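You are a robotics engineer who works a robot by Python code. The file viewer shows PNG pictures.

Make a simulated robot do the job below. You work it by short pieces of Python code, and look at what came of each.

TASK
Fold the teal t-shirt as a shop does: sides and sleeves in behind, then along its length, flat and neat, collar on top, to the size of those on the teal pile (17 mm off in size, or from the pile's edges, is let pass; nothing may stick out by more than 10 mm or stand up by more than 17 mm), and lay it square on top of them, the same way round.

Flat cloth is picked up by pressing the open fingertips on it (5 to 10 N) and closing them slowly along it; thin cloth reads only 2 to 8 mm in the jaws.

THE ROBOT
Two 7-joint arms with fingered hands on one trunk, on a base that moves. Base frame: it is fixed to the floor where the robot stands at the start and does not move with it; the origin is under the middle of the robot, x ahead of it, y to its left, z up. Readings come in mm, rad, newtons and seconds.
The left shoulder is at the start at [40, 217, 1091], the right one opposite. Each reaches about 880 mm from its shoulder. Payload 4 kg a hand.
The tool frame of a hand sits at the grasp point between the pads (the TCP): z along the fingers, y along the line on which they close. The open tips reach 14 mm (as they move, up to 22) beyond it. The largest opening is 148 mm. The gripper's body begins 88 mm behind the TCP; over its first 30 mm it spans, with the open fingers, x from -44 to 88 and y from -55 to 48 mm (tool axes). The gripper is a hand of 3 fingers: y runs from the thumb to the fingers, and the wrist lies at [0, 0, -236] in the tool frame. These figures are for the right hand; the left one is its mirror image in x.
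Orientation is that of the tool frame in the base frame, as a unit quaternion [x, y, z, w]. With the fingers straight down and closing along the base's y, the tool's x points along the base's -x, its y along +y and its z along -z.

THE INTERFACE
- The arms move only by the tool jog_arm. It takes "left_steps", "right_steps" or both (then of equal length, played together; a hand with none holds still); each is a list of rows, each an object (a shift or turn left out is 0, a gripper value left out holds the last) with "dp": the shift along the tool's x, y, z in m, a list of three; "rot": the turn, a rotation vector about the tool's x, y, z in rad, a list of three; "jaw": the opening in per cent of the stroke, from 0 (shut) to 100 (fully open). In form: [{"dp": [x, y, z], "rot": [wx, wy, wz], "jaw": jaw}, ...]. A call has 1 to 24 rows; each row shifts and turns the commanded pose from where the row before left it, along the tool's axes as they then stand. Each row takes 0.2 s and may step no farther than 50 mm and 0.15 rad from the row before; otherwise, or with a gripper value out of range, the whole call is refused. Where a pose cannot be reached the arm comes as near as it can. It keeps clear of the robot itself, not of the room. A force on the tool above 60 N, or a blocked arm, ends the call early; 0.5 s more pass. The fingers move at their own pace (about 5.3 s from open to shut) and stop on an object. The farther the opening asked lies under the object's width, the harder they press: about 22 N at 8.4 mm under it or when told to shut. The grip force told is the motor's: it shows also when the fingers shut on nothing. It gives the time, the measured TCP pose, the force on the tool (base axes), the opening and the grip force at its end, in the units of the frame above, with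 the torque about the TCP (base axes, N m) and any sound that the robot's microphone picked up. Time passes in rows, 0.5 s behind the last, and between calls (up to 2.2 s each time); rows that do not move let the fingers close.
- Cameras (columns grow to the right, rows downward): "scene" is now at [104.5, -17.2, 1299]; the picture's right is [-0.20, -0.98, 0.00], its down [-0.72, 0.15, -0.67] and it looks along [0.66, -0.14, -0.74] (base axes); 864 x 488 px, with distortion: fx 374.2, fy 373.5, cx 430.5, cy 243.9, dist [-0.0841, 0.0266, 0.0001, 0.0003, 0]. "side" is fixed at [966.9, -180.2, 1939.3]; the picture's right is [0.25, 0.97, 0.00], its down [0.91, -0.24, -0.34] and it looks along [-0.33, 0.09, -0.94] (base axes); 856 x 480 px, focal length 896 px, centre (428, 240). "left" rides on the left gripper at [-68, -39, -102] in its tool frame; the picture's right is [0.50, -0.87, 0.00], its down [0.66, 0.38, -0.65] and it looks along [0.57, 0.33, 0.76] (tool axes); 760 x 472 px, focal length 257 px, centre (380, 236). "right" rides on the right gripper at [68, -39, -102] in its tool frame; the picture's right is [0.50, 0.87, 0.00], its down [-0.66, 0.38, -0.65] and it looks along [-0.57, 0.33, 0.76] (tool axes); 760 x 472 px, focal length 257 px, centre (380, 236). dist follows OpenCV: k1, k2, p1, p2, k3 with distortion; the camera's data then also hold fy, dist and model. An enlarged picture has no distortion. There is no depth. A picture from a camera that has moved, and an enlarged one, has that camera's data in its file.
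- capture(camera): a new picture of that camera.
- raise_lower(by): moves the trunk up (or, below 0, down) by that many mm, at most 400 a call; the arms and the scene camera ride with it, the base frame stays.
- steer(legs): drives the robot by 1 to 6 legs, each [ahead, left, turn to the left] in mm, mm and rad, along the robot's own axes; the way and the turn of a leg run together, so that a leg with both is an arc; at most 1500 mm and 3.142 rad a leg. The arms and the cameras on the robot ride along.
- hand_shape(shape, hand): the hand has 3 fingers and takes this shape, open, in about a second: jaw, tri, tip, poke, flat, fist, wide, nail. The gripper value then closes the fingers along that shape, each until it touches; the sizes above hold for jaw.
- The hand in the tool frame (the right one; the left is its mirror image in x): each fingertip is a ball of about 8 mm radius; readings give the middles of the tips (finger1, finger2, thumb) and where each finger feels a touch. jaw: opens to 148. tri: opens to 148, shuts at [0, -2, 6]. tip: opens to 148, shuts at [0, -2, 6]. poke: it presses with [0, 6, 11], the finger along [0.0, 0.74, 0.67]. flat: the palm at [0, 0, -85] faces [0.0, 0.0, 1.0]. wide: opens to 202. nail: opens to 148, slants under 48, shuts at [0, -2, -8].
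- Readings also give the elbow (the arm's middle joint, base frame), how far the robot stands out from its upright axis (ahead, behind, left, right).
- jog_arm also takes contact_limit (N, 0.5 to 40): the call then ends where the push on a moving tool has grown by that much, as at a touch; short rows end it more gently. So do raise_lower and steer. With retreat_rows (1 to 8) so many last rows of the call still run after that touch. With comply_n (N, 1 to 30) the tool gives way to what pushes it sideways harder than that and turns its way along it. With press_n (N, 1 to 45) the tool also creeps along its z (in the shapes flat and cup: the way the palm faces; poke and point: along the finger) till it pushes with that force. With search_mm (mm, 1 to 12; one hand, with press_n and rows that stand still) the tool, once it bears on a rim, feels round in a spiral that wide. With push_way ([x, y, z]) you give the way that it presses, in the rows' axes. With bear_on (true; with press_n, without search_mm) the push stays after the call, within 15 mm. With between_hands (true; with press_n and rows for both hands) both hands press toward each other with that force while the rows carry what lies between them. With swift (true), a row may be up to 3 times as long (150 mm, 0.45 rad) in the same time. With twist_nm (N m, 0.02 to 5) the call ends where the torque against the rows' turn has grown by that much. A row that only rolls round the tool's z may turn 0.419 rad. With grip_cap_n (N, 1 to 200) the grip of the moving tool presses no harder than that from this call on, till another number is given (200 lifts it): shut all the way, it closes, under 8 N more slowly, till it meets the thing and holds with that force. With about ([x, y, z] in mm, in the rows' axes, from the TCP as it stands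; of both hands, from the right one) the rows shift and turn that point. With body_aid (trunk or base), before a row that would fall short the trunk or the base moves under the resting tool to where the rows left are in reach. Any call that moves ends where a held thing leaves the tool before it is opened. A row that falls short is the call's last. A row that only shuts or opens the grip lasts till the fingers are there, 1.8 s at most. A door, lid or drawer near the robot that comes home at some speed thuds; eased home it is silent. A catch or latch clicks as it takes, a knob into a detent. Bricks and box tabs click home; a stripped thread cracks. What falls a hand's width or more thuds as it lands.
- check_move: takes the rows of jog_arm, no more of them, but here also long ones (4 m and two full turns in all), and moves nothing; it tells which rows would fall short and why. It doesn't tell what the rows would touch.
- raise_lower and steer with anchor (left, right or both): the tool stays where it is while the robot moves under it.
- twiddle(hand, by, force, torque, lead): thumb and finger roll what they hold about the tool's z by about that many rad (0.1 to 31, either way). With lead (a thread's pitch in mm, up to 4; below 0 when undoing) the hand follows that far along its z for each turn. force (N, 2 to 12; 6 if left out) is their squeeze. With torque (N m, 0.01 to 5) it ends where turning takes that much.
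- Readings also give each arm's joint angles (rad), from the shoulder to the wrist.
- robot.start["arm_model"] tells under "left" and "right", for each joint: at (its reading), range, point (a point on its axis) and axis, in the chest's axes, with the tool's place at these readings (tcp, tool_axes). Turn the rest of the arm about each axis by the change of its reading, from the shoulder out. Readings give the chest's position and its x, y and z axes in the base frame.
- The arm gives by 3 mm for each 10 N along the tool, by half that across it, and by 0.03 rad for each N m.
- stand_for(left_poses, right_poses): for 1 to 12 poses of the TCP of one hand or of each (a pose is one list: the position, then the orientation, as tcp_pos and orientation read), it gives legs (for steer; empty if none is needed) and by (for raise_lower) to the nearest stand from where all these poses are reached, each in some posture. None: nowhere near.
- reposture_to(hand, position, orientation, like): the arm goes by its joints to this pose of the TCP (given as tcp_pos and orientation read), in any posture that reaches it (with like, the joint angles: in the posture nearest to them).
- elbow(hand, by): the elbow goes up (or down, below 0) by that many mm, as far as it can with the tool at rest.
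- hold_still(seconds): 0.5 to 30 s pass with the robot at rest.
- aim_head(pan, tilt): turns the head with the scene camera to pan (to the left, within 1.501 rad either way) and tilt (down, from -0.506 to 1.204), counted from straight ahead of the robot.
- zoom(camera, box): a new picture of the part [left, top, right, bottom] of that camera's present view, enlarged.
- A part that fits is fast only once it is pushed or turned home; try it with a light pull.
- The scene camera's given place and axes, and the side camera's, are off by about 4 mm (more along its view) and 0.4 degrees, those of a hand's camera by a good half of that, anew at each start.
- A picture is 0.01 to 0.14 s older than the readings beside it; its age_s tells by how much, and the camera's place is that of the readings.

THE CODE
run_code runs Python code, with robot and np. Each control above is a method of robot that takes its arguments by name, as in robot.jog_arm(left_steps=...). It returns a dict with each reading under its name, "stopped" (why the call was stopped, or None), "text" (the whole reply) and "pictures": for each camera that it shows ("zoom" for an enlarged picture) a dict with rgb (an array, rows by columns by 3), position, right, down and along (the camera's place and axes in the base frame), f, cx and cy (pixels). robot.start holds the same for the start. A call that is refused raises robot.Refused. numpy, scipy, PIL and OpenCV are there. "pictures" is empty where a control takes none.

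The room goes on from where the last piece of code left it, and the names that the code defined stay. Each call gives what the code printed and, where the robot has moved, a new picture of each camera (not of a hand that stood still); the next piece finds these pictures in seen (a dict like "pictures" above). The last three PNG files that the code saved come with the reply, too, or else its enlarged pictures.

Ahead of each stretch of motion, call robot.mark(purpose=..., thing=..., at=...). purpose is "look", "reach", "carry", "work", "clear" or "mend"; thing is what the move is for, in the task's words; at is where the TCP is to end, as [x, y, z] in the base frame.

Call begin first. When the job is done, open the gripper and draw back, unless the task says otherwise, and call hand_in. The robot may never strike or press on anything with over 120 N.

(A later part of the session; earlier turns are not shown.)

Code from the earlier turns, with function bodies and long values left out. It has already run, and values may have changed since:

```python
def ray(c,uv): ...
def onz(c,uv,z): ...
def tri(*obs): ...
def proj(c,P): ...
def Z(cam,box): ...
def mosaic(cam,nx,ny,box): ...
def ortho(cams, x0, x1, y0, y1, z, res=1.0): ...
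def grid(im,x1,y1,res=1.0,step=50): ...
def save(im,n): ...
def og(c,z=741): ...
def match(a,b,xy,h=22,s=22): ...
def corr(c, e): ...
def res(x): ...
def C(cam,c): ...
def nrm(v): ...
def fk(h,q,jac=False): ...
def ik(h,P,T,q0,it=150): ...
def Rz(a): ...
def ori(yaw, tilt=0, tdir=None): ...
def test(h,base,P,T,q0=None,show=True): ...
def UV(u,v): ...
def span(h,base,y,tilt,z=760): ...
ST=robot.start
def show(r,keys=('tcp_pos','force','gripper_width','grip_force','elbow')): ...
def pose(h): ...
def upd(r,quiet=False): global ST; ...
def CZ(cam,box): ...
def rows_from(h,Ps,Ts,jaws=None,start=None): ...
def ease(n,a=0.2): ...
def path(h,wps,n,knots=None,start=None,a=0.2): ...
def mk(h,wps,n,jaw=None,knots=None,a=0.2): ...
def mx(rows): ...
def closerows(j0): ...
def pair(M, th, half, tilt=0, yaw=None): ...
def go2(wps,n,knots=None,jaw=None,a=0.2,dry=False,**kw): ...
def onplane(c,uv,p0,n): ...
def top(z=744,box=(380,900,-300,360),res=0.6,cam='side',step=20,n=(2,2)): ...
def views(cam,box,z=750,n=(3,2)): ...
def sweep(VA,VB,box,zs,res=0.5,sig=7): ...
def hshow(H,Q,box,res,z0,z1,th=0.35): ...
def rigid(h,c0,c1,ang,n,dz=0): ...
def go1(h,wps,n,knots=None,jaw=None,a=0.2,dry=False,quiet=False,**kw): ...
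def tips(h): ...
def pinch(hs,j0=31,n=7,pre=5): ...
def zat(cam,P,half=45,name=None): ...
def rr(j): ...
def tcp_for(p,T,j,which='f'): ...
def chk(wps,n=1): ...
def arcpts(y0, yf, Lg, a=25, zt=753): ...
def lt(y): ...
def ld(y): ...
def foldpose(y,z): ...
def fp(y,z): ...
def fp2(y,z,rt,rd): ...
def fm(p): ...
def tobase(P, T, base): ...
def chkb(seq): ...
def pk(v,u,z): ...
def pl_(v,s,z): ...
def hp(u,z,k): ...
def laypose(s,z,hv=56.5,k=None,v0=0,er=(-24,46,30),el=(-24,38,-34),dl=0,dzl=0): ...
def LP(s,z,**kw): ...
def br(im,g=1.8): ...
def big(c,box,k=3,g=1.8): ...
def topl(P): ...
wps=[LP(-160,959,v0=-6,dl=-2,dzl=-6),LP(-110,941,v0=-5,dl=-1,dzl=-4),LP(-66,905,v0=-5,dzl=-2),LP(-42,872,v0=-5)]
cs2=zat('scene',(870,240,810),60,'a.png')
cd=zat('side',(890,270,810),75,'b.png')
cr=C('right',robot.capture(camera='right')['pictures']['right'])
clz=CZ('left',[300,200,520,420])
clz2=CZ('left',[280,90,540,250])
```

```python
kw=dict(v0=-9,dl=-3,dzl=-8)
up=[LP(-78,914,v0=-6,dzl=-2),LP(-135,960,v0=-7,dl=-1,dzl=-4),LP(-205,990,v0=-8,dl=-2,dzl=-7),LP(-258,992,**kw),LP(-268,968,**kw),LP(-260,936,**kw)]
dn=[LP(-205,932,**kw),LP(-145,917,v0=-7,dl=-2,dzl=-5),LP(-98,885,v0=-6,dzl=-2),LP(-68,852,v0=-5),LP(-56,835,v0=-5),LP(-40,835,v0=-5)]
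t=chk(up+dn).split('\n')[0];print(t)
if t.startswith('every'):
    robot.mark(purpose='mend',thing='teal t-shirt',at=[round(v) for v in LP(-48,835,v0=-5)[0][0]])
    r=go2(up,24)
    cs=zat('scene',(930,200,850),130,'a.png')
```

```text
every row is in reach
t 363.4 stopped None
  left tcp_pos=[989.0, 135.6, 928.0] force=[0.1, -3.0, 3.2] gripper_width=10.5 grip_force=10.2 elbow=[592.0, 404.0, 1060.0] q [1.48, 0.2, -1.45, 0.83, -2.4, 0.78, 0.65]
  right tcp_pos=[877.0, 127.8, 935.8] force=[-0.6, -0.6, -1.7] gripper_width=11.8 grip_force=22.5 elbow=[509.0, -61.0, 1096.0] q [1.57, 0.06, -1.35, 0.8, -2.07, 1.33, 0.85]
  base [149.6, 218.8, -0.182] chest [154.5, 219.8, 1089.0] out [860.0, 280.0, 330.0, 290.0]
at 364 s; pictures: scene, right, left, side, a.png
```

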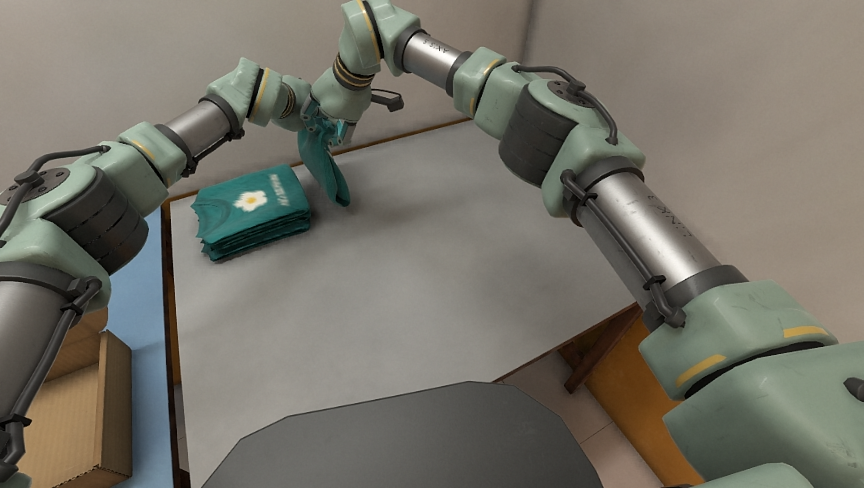

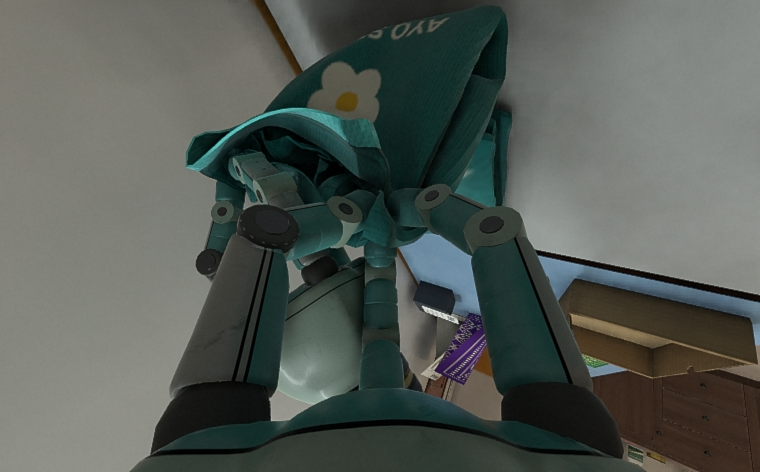

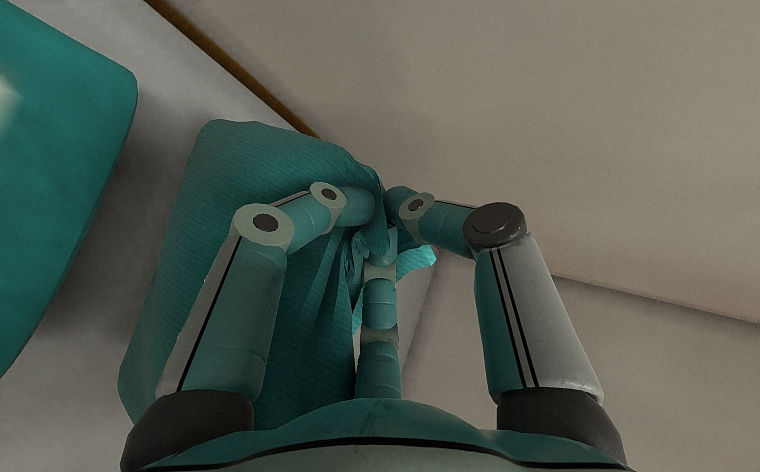

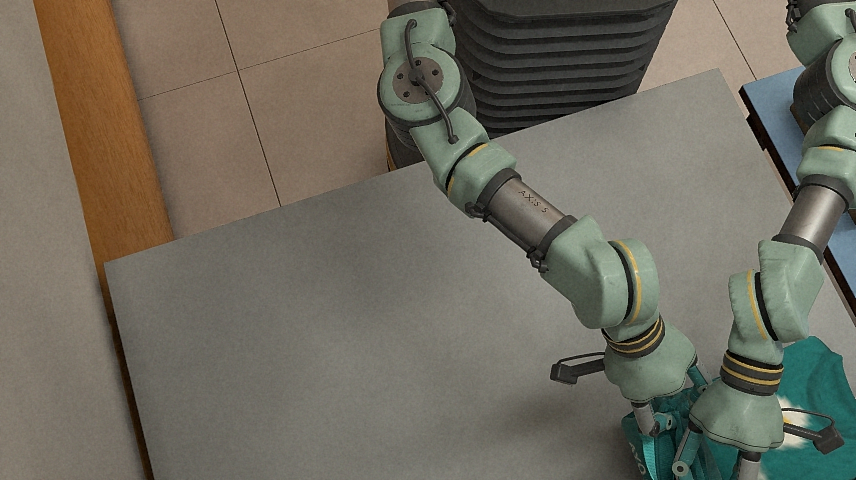

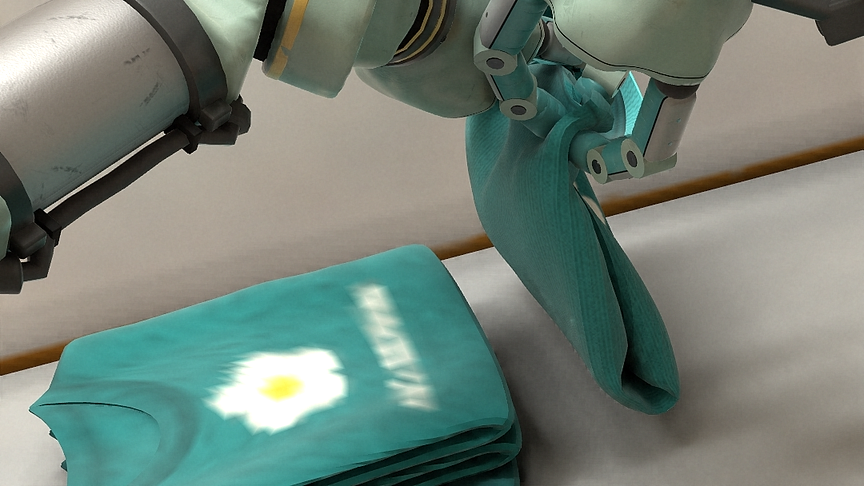

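```python
cs=zat('scene',(930,170,850),110,'a.png')
cl=C('left',robot.capture(camera='left')['pictures']['left']);cr=C('right',robot.capture(camera='right')['pictures']['right'])
z1=CZ('right',[170,60,520,277]);z2=CZ('left',[280,130,500,320])
def hs(*ims):
    h=max(i.shape[0] for i in ims)
    return np.hstack([np.pad(i,((0,h-i.shape[0]),(0,0),(0,0))) for i in ims])
save(hs(br(z1['rgb']),br(z2['rgb'])),'b.png')
save(hs(br(cr['rgb']),br(cl['rgb'])),'c.png')
print(ST['left_fingertips'],ST['right_fingertips'])
```

```text
[[-8.5, 5.3, 3.5], [9.8, 3.2, 3.8], [0.1, -11.2, 4.9]] [[10.1, 5.7, 5.4], [-8.9, 3.7, 3.7], [-0.4, -10.2, 4.0]]
at 364 s; pictures: a.png, b.png, c.png
```

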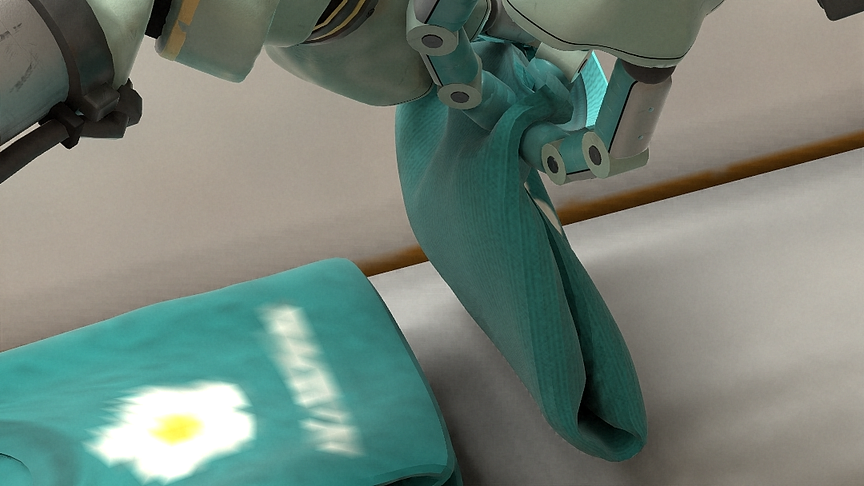

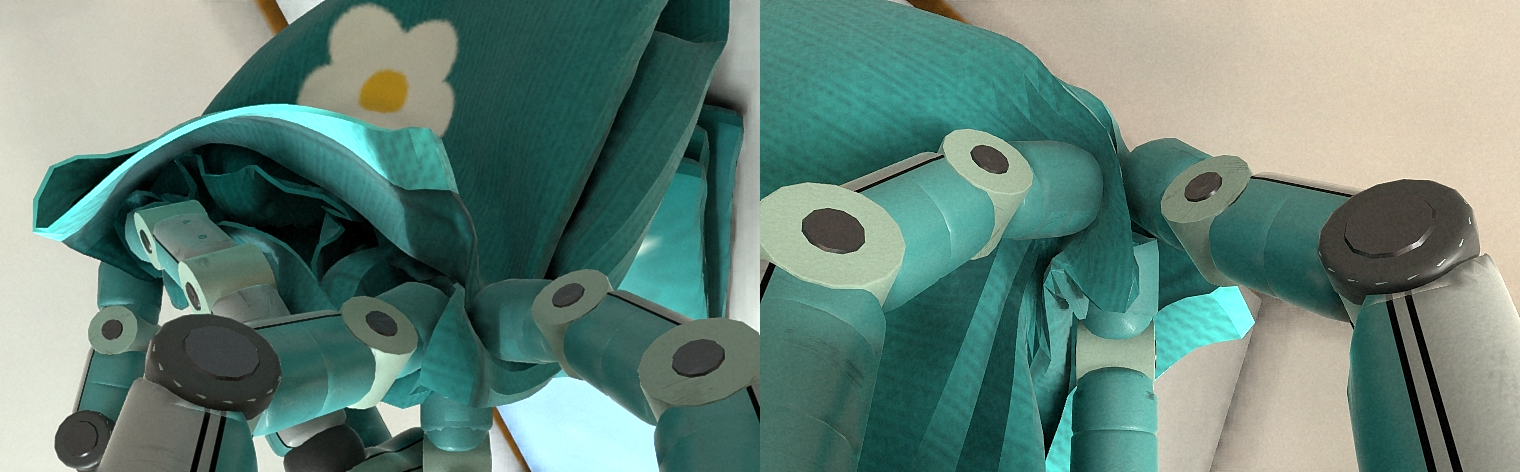

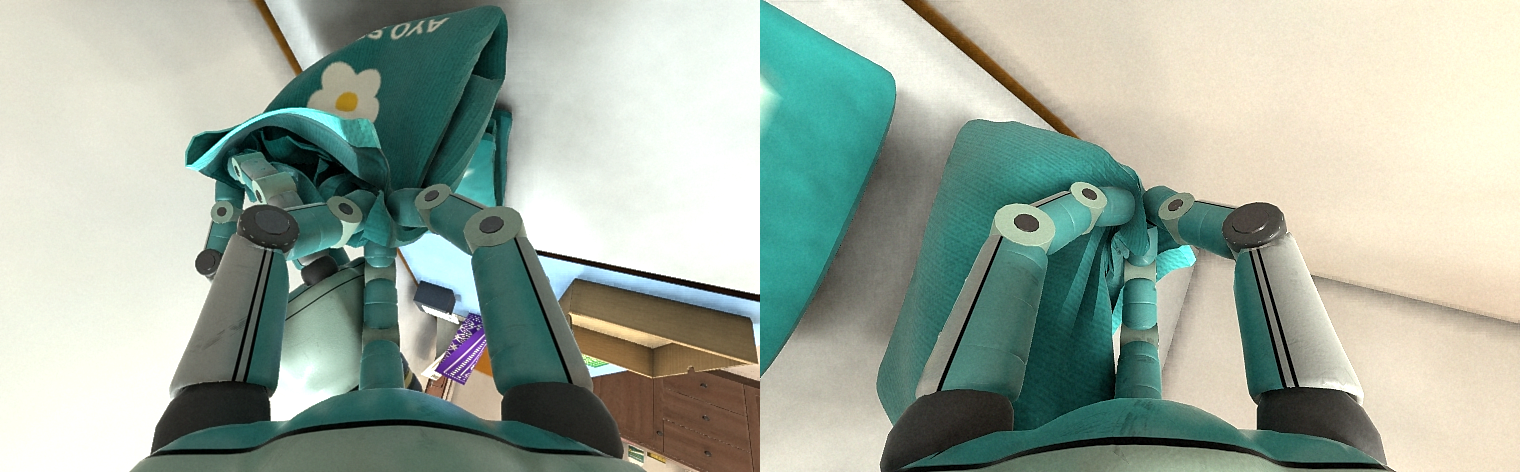

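```python
for nm,obs in [('near outer',((cs,(640,452)),(cr,(500,10)))),('near inner',((cs,(560,432)),(cl,(119,378)))),('near inner2',((cs,(590,452)),(cl,(119,385)))),('far',((cs,(412,235)),(cl,(208,124))))]:
    p,e=tri(*obs);print(nm,p,e,topl(p))
cd=zat('side',(900,130,830),75,'b.png')
```

```text
near outer [858.6 111.5 771.4] [0.4, 0.4] [ -85.9 -273.1  771.4]
near inner [852.7 145.7 798.7] [1.0, 1.0] [ -87.5 -238.4  798.7]
near inner2 [843.8 137.7 790.2] [3.1, 3.1] [ -97.3 -245.3  790.2]
far [1016.8  179.   804.9] [0.9, 0.9] [  79.5 -225.3  804.9]
at 364 s; pictures: b.png
```

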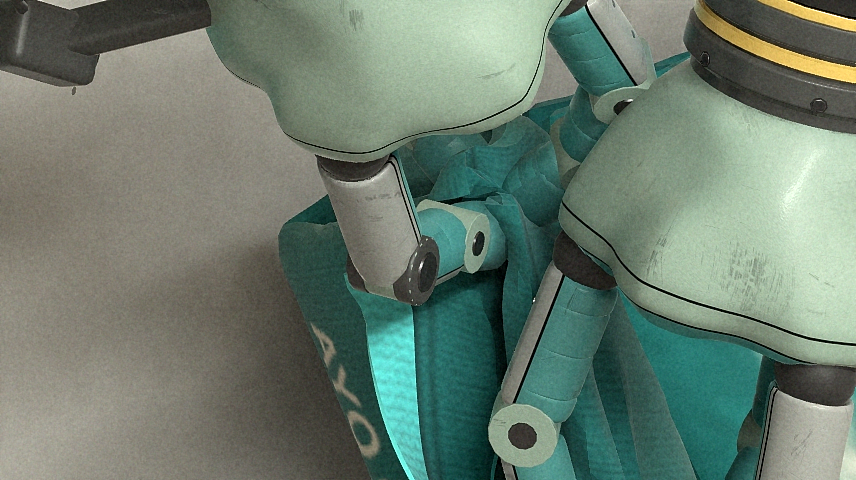

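```python
dn=[LP(-222,935,v0=-7,dl=-3,dzl=-7),LP(-172,931,v0=-6,dl=-2,dzl=-6),LP(-128,911,v0=-5,dl=-1,dzl=-4),LP(-92,878,v0=-4,dzl=-2),LP(-70,848,v0=-3),LP(-62,838,v0=-3)]
r=go2(dn,22)
cs2=zat('scene',(880,240,810),75,'a.png')
cd=zat('side',(890,260,810),90,'b.png')
save(top(815,box=(790,1010,140,420),res=0.35,cam='side'),'c.png')
```

```text
t 369.8 stopped None
  left tcp_pos=[970.7, 338.1, 837.4] force=[-0.8, -2.2, 2.6] gripper_width=9.6 grip_force=10.0 elbow=[580.0, 517.0, 1047.0] q [1.43, 0.52, -1.48, 0.85, -1.97, 0.98, -0.03]
  right tcp_pos=[858.6, 325.0, 838.0] force=[0.9, -1.9, -0.3] gripper_width=10.8 grip_force=10.1 elbow=[502.0, 42.0, 1008.0] q [1.32, -0.22, -1.36, 0.82, -2.4, 0.93, 1.22]
  base [149.6, 218.8, -0.182] chest [154.2, 221.3, 1089.1] out [820.0, 280.0, 440.0, 280.0]
at 370 s; pictures: scene, right, left, side, a.png, b.png, c.png
```

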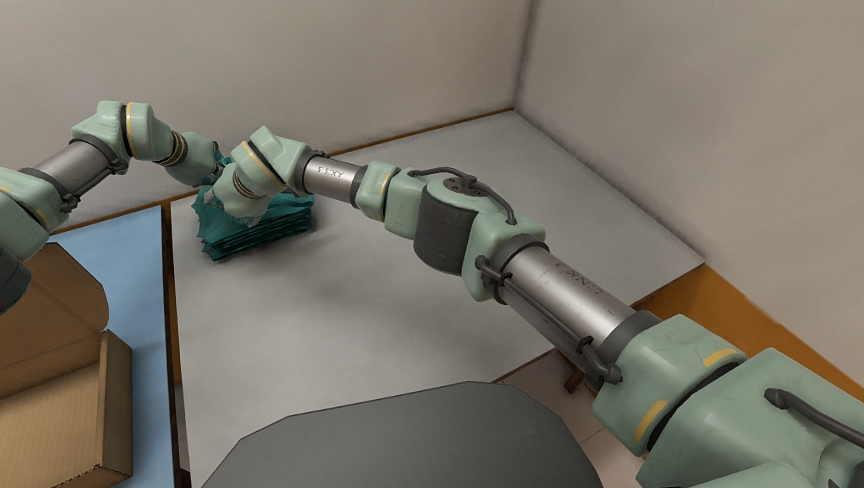

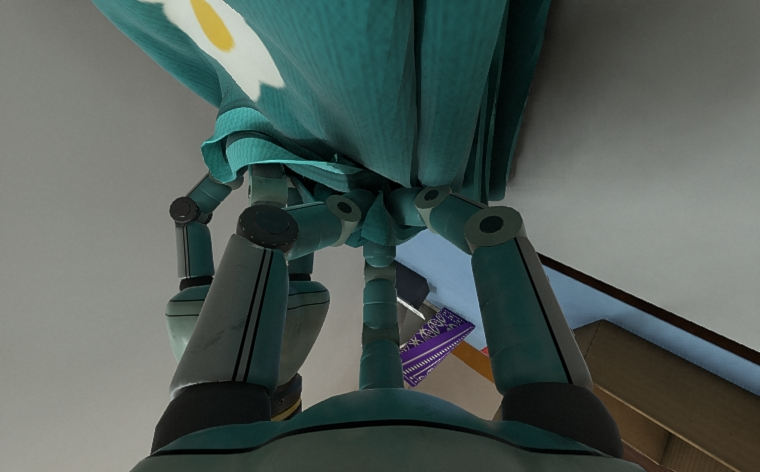

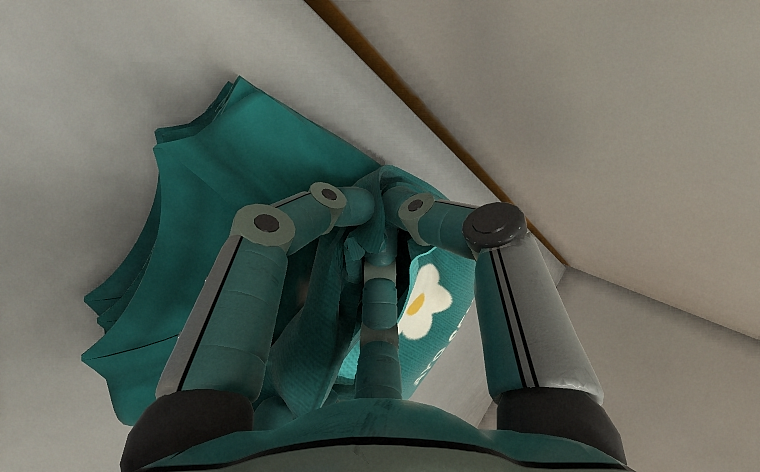

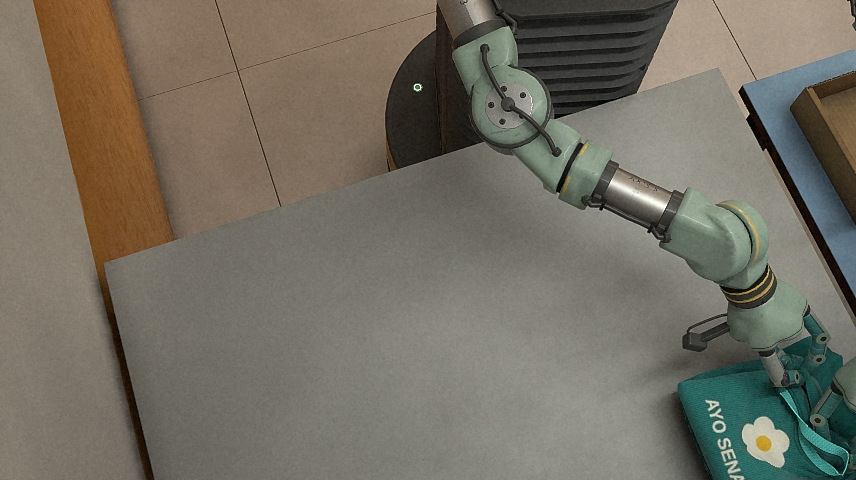

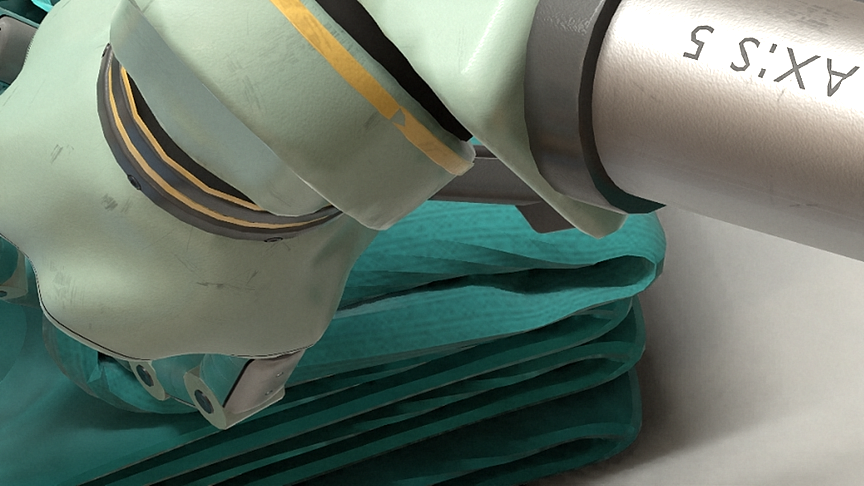

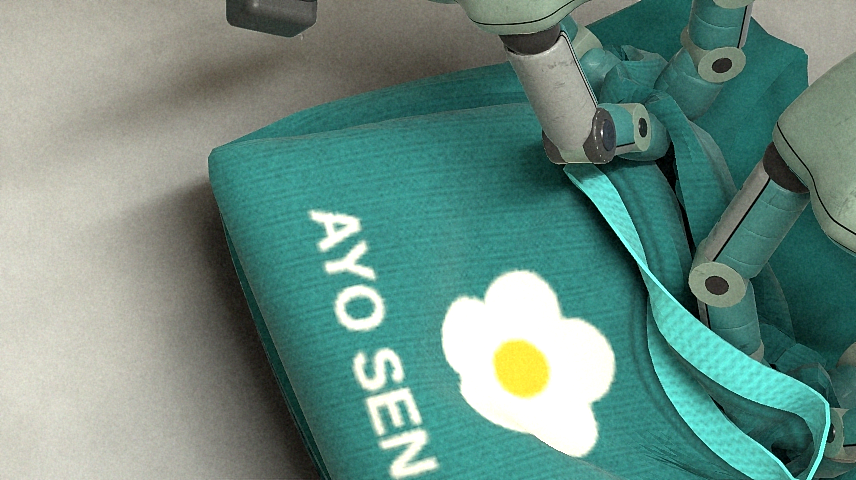

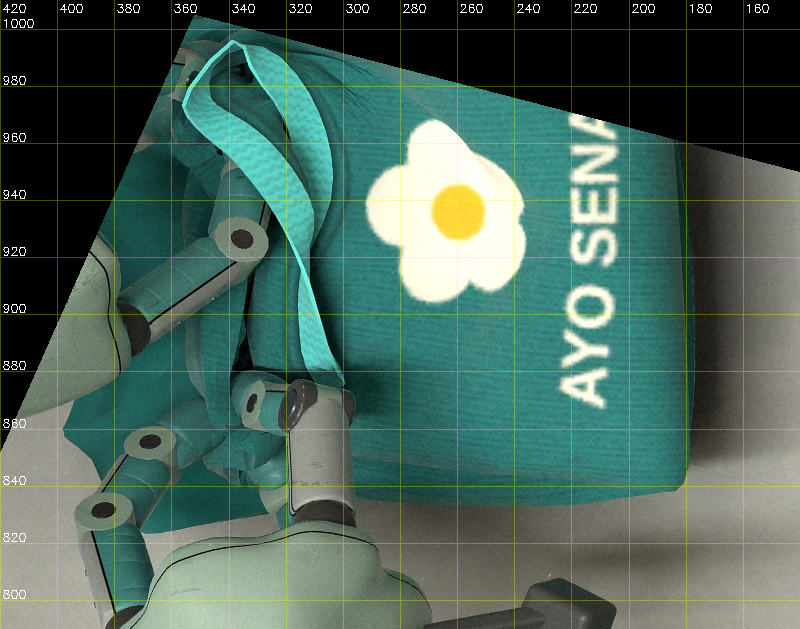

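```python
cl=C('left',robot.capture(camera='left')['pictures']['left']);cr=C('right',robot.capture(camera='right')['pictures']['right'])
z1=CZ('right',[170,60,520,277]);z2=CZ('left',[330,130,580,400])
save(hs(br(z1['rgb']),br(z2['rgb'])),'a.png')
cd2=zat('side',(950,330,840),55,'b.png')
for nm,obs in [('fold corner',((cs2,(660,268)),(cd,(212,155)))),('flower',((cr,(211,25)),(cd,(521,368)))),('flower2',((cl,(415,303)),(cd,(521,368))))]:
    p,e=tri(*obs);print(nm,p,e,topl(p))
print(cl['position'],topl(cl['position']))
```

```text
fold corner [840.2 182.  815.1] [0.8, 0.8] [ -95.5 -200.9  815.1]
flower [936.  256.9 823.3] [0.4, 0.4] [   8.7 -138.2  823.3]
flower2 [934.9 255.9 825.3] [1.2, 1.2] [   7.5 -139.   825.3]
[967.9 421.4 932.7] [ 60.4  21.2 932.7]
at 370 s; pictures: a.png, b.png
```

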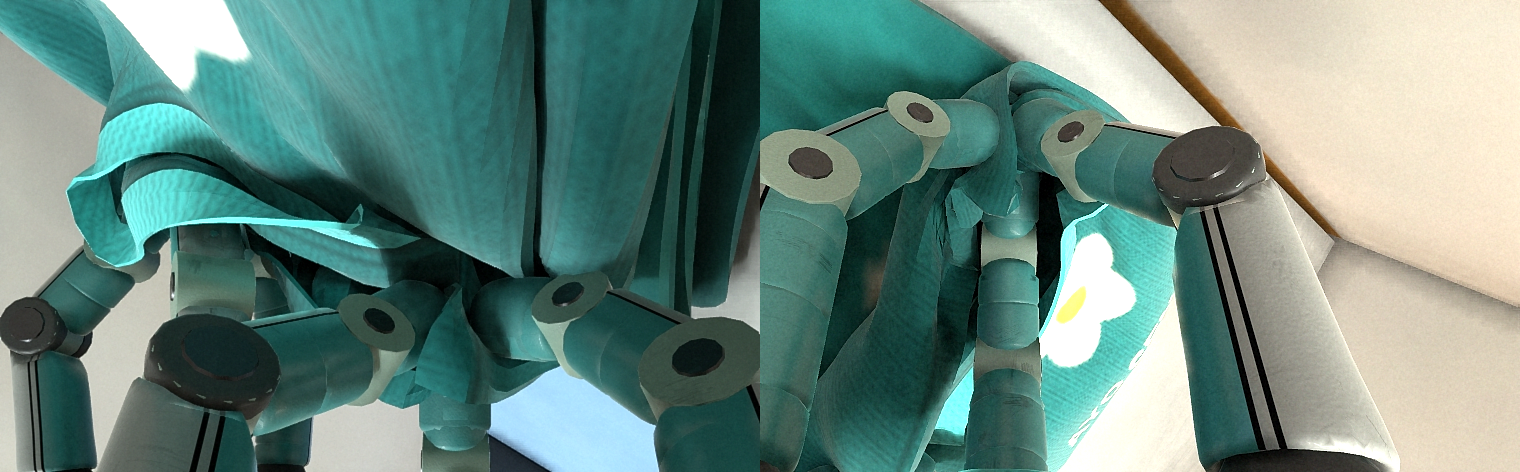

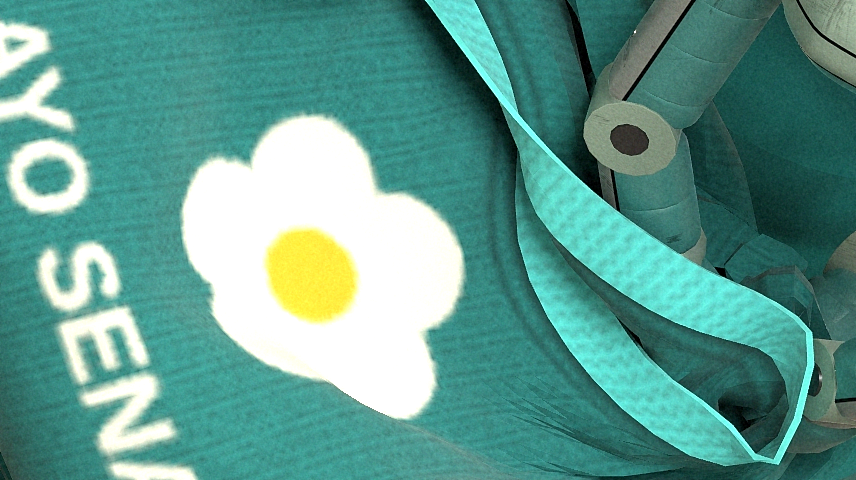

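```python
def PP(s,z,l,r_,v0=0,hv=56.5,dl=0,dzl=0): return ((pl_(v0+hv,s+dl,z+dzl),ori(*l)),(pl_(v0-hv,s-dl,z),ori(*r_)))
cur=(pose('left'),pose('right'))
for r_ in [(-35,40,35),(-35,35,35),(-35,30,35),(-35,40,20),(-35,45,15),(-35,50,10),(-35,35,25)]:
    for l in [(-18,40,-30)]:
        t=chk([PP(-80,838,l,r_),PP(-55,836,l,r_)]).split('\n')[0];print(r_,l,t[:130])
for l in [(-18,36,-30),(-18,32,-25),(-18,42,-40),(-18,48,-40),(-18,55,-40)]:
    t=chk([PP(-80,838,l,(-35,42,30)),PP(-55,836,l,(-35,42,30))]).split('\n')[0];print(l,t[:130])
```

```text
(-35, 40, 35) (-18, 40, -30) every row is in reach
(-35, 35, 35) (-18, 40, -30) right hand would fall short: row 2 (row 2: joint 2 at its end (1 is at the shoulder); short by 26.0 mm and 0.0 rad; no clear postu
(-35, 30, 35) (-18, 40, -30) right hand would fall short: row 1, 2 (row 1: joint 2 at its end (1 is at the shoulder); short by 6.0 mm and 0.105 rad; no clear p
(-35, 40, 20) (-18, 40, -30) every row is in reach
(-35, 45, 15) (-18, 40, -30) every row is in reach
(-35, 50, 10) (-18, 40, -30) every row is in reach
(-35, 35, 25) (-18, 40, -30) right hand would fall short: row 2 (row 2: joint 2 at its end (1 is at the shoulder); short by 25.0 mm and 0.0 rad; no clear postu
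(-18, 36, -30) every row is in reach
(-18, 32, -25) every row is in reach
(-18, 42, -40) every row is in reach
(-18, 48, -40) every row is in reach
(-18, 55, -40) every row is in reach
at 370 s; pictures: scene, side
```

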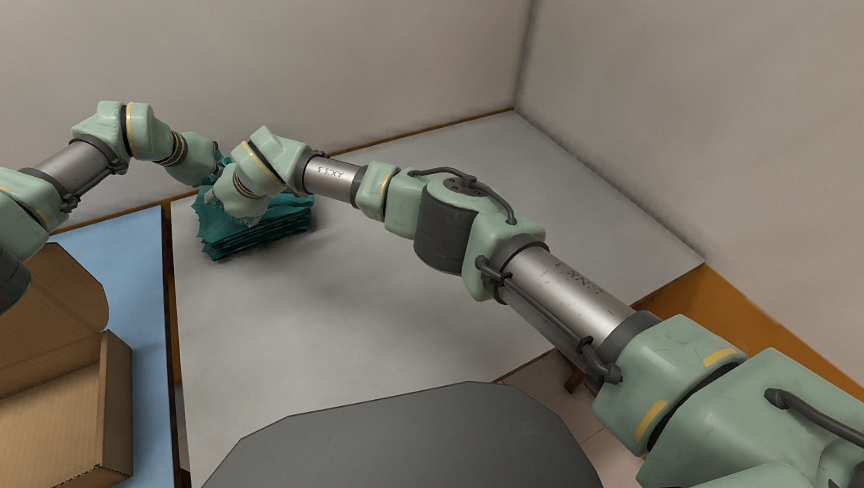

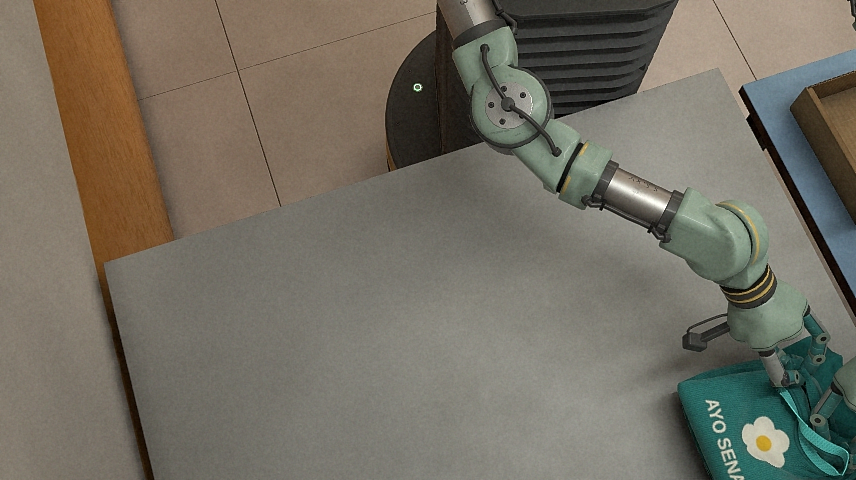

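```python
def OR(s):
    k=np.clip((s+215)/135,0,1)
    l=np.array([-10,56,-26.])+(np.array([-16,40,-32.])-[-10,56,-26.])*k
    r_=np.array([-40,34,34.])+(np.array([-35,40,22.])-[-40,34,34.])*k
    return l,r_
def LQ(s,z,**kw): return PP(s,z,*OR(s),**kw)
up=[LQ(-85,880,v0=-2,dzl=-2),LQ(-125,930,v0=-1,dl=-1,dzl=-4),LQ(-180,964,v0=0,dl=-2,dzl=-6),LQ(-224,958,v0=0,dl=-3,dzl=-7),LQ(-230,925,v0=0,dl=-3,dzl=-7)]
dn=[LQ(-180,921,v0=1,dl=-2,dzl=-6),LQ(-138,904,v0=1,dl=-1,dzl=-4),LQ(-106,875,v0=1,dzl=-2),LQ(-90,848,v0=1),LQ(-82,838,v0=1)]
t=chk(up+dn).split('\n')[0];print(t)
if t.startswith('every'):
    robot.mark(purpose='mend',thing='teal t-shirt',at=[round(v) for v in dn[-1][0][0]])
    r=go2(up,20)
    cs=zat('scene',(930,200,850),130,'a.png')
```

```text
every row is in reach
t 374.6 stopped None
  left tcp_pos=[994.4, 168.5, 917.0] force=[-0.9, -3.3, 1.9] gripper_width=9.3 grip_force=10.0 elbow=[592.0, 426.0, 1057.0] q [1.47, 0.26, -1.45, 0.85, -2.33, 0.77, 0.59]
  right tcp_pos=[882.4, 160.3, 924.7] force=[1.0, -1.0, -1.0] gripper_width=10.8 grip_force=10.2 elbow=[513.0, -26.0, 1090.0] q [1.55, -0.03, -1.31, 0.7, -2.12, 1.32, 0.84]
  base [149.6, 218.8, -0.182] chest [154.6, 220.1, 1089.1] out [860.0, 280.0, 360.0, 280.0]
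at 375 s; pictures: scene, right, left, side, a.png
```

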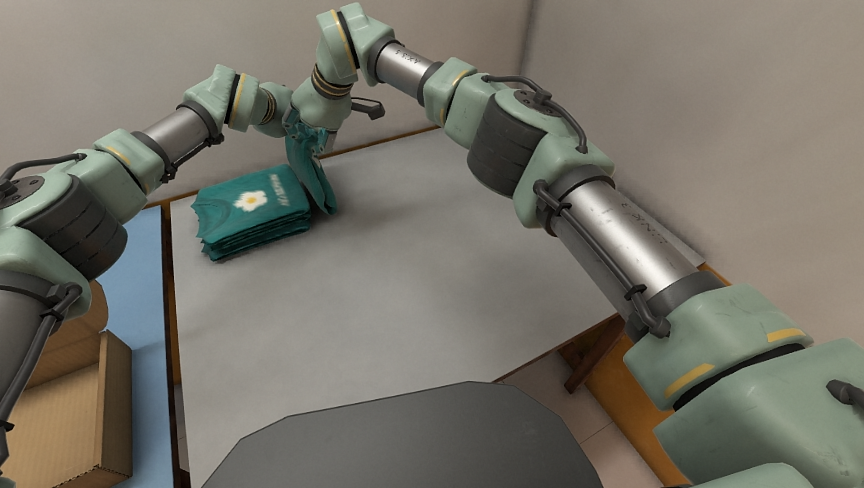

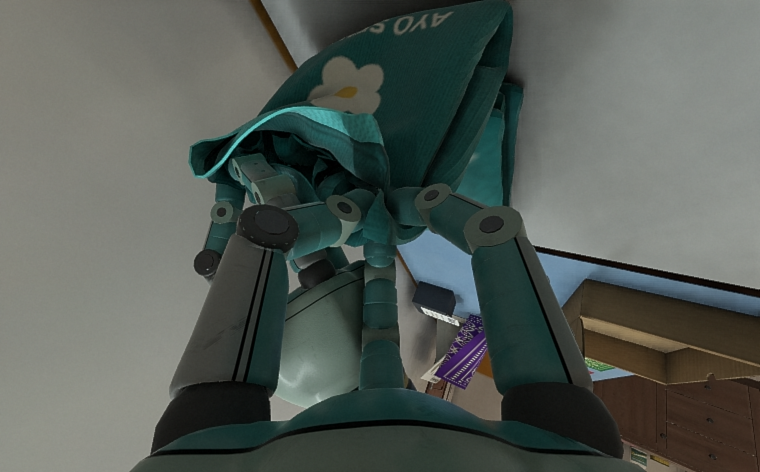

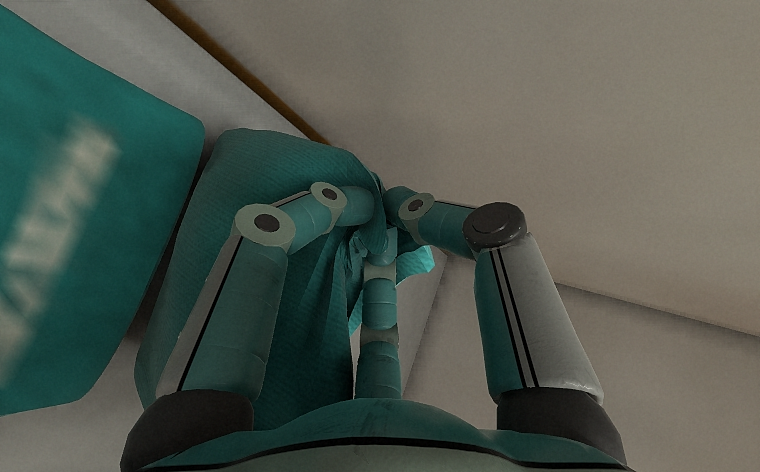

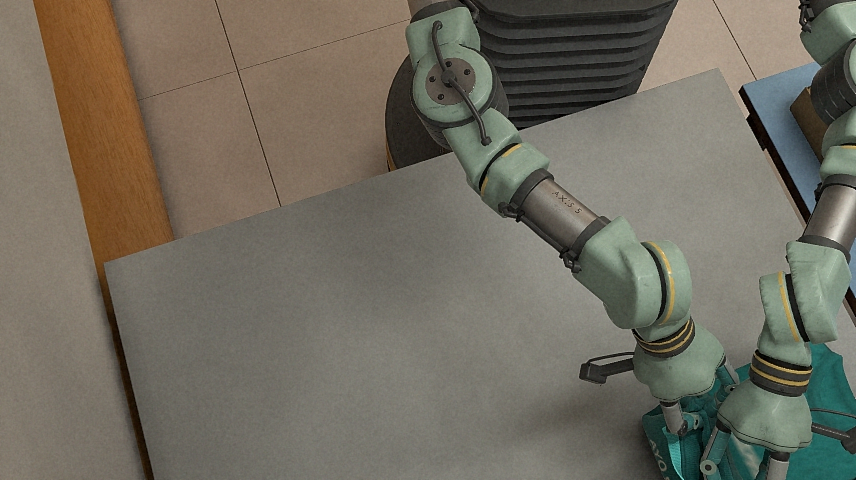

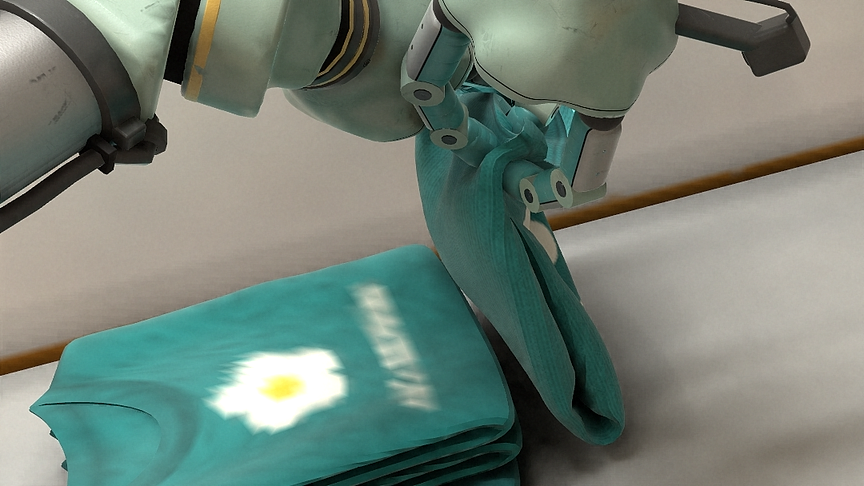

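```python
cl=C('left',robot.capture(camera='left')['pictures']['left']);cr=C('right',robot.capture(camera='right')['pictures']['right'])
for nm,obs in [('near outer',((cs,(618,436)),(cr,(507,3)))),('near inner',((cs,(550,418)),(cl,(134,372)))),('far',((cs,(432,240)),(cl,(222,133)))),('near mid',((cs,(577,402)),(cr,(478,66))))]:
    p,e=tri(*obs);print(nm,p,e,topl(p))
print([topl(onz(cl,uv,797)) for uv in [(203,122),(85,393),(0,5)]])
```

```text
near outer [860.4 141.6 758.7] [0.9, 0.9] [ -80.4 -243.4  758.7]
near inner [856.4 173.6 787.1] [0.8, 0.8] [ -80.4 -211.2  787.1]
far [1017.4  206.5  801.5] [1.1, 1.1] [  83.4 -198.1  801.5]
near mid [867.6 160.7 786.1] [3.0, 3.0] [ -70.9 -225.4  786.1]
[array([  84.6, -189.2,  797. ]), array([ -83.3, -189.7,  797. ]), array([  83.9, -116. ,  797. ])]
at 375 s; pictures: none, as the robot has not moved
```

```python
r=go2(dn,19)
cs2=zat('scene',(880,240,810),75,'a.png')
cd=zat('side',(890,250,810),90,'b.png')
save(top(815,box=(790,1010,140,420),res=0.35,cam='side'),'c.png')
```

```text
t 379.0 stopped None
  left tcp_pos=[977.5, 318.6, 838.0] force=[-0.7, -2.2, 2.6] gripper_width=9.3 grip_force=10.3 elbow=[583.0, 501.0, 1041.0] q [1.41, 0.47, -1.43, 0.77, -1.9, 0.95, -0.09]
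  right tcp_pos=[865.5, 305.7, 837.9] force=[1.1, -2.0, -1.3] gripper_width=10.8 grip_force=10.4 elbow=[503.0, 71.0, 1036.0] q [1.4, -0.3, -1.46, 0.68, -2.4, 1.06, 1.23]
  base [149.6, 218.8, -0.182] chest [154.3, 221.3, 1089.1] out [820.0, 280.0, 420.0, 280.0]
at 379 s; pictures: scene, right, left, side, a.png, b.png, c.png
```

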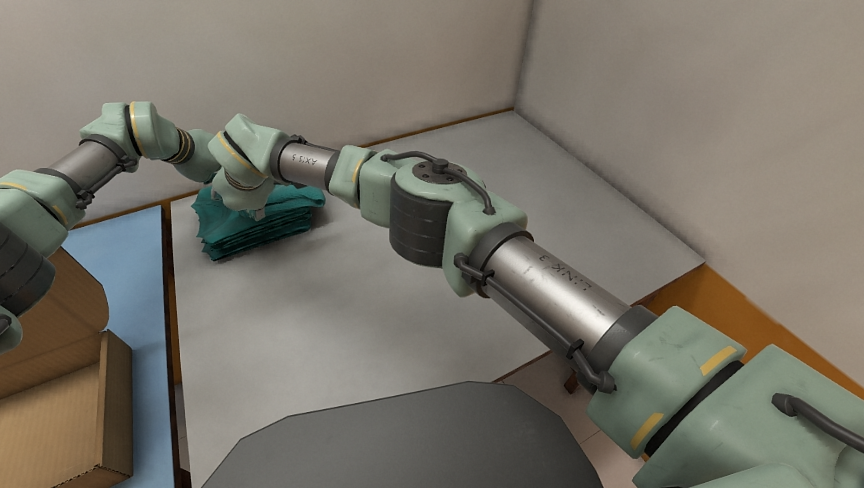

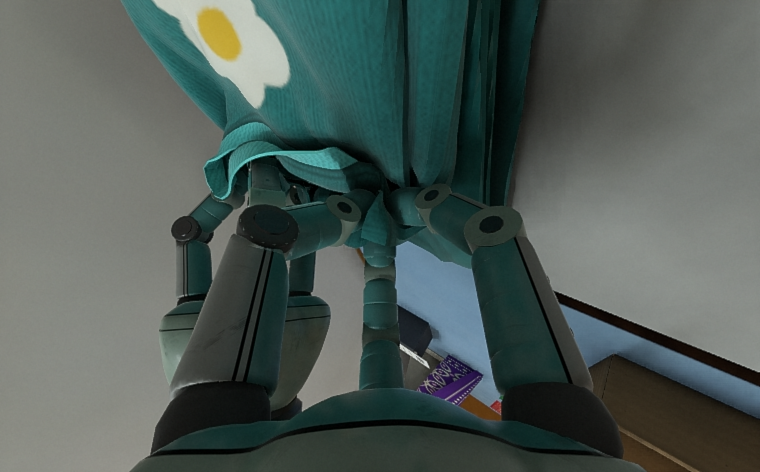

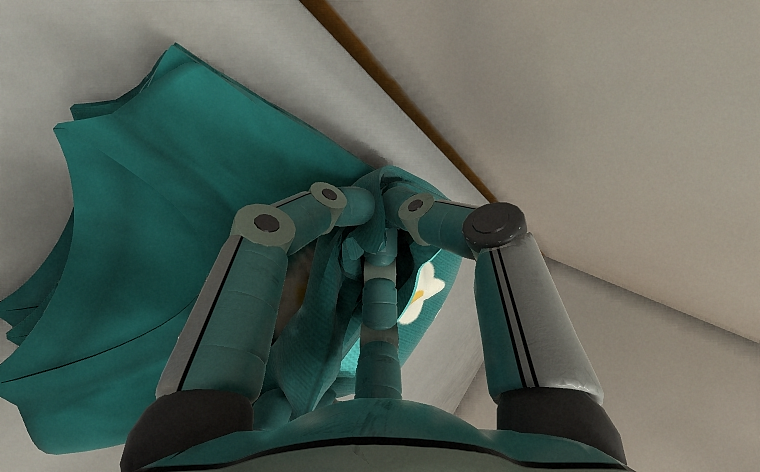

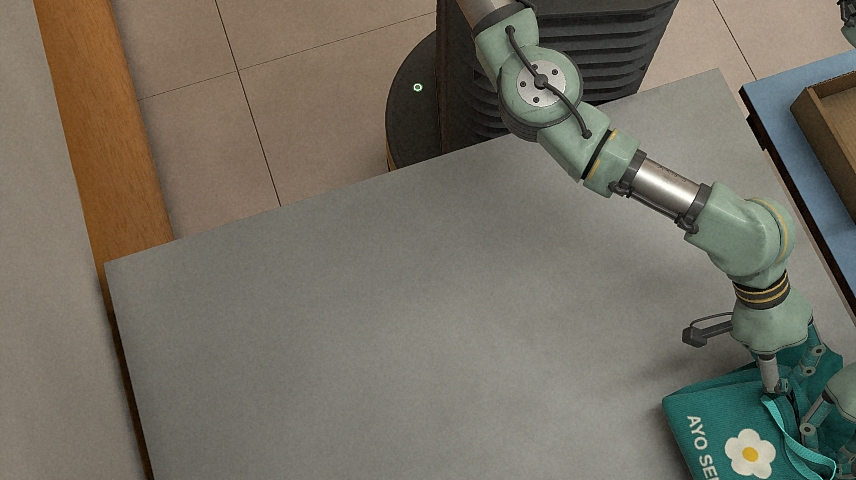

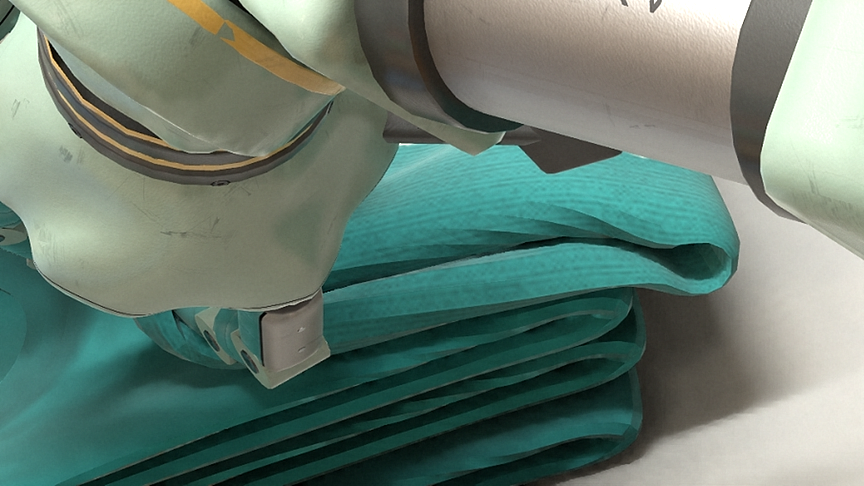

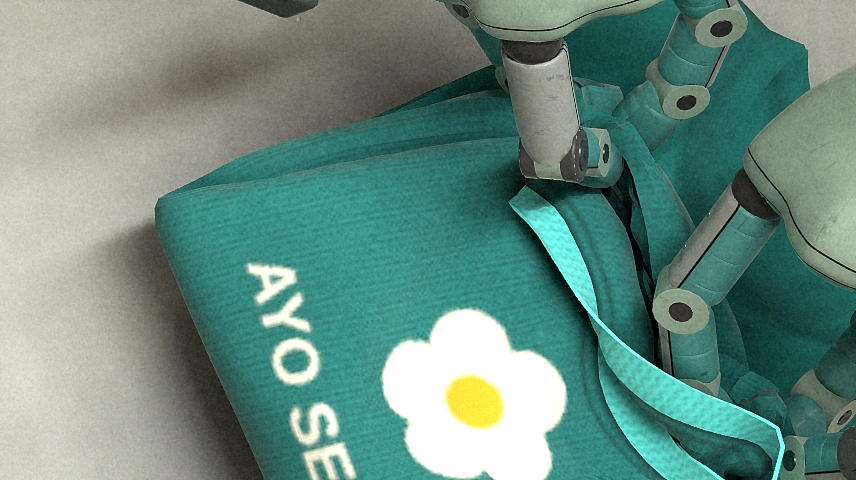

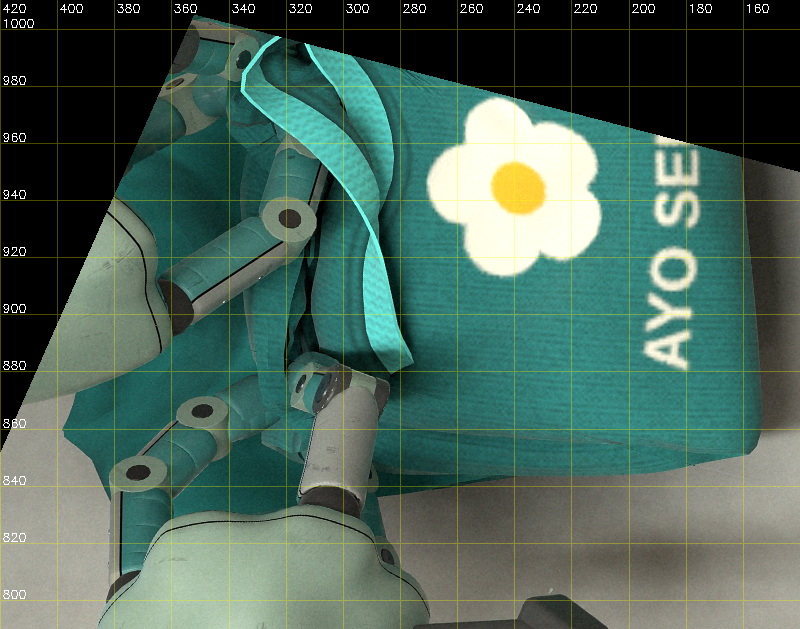

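```python
l,r_=OR(-80)
wps=[PP(-78,843,l,r_,v0=1,hv=57.5),PP(-58,849,l,r_,v0=1,hv=61),PP(-32,856,l,(-35,46,26),v0=1,hv=64),PP(-22,885,l,(-35,48,28),v0=1,hv=65)]
robot.mark(purpose='clear',thing='teal t-shirt',at=[round(v) for v in wps[-1][0][0]])
n=20
jaw=list(np.minimum(25,np.arange(1,n+1)*3.8))
r=go2(wps,n,knots=[0,0.36,0.58,0.8,1],jaw=jaw)
cs2=zat('scene',(900,290,810),110,'a.png')
cd=zat('side',(890,290,810),100,'b.png')
```

```text
t 383.6 stopped None
  left tcp_pos=[978.9, 379.7, 885.3] force=[-0.3, -1.8, 1.5] gripper_width=36.6 grip_force=0.1 elbow=[576.0, 536.0, 1068.0] q [1.49, 0.57, -1.42, 0.78, -1.85, 1.06, -0.22]
  right tcp_pos=[848.7, 363.3, 885.5] force=[1.0, -0.9, -1.2] gripper_width=36.3 grip_force=0.2 elbow=[505.0, 69.0, 1048.0] q [1.44, -0.29, -1.48, 0.87, -2.49, 1.0, 1.48]
  base [149.6, 218.9, -0.182] chest [154.3, 221.6, 1089.3] out [820.0, 280.0, 460.0, 280.0]
at 384 s; pictures: scene, right, left, side, a.png, b.png
```

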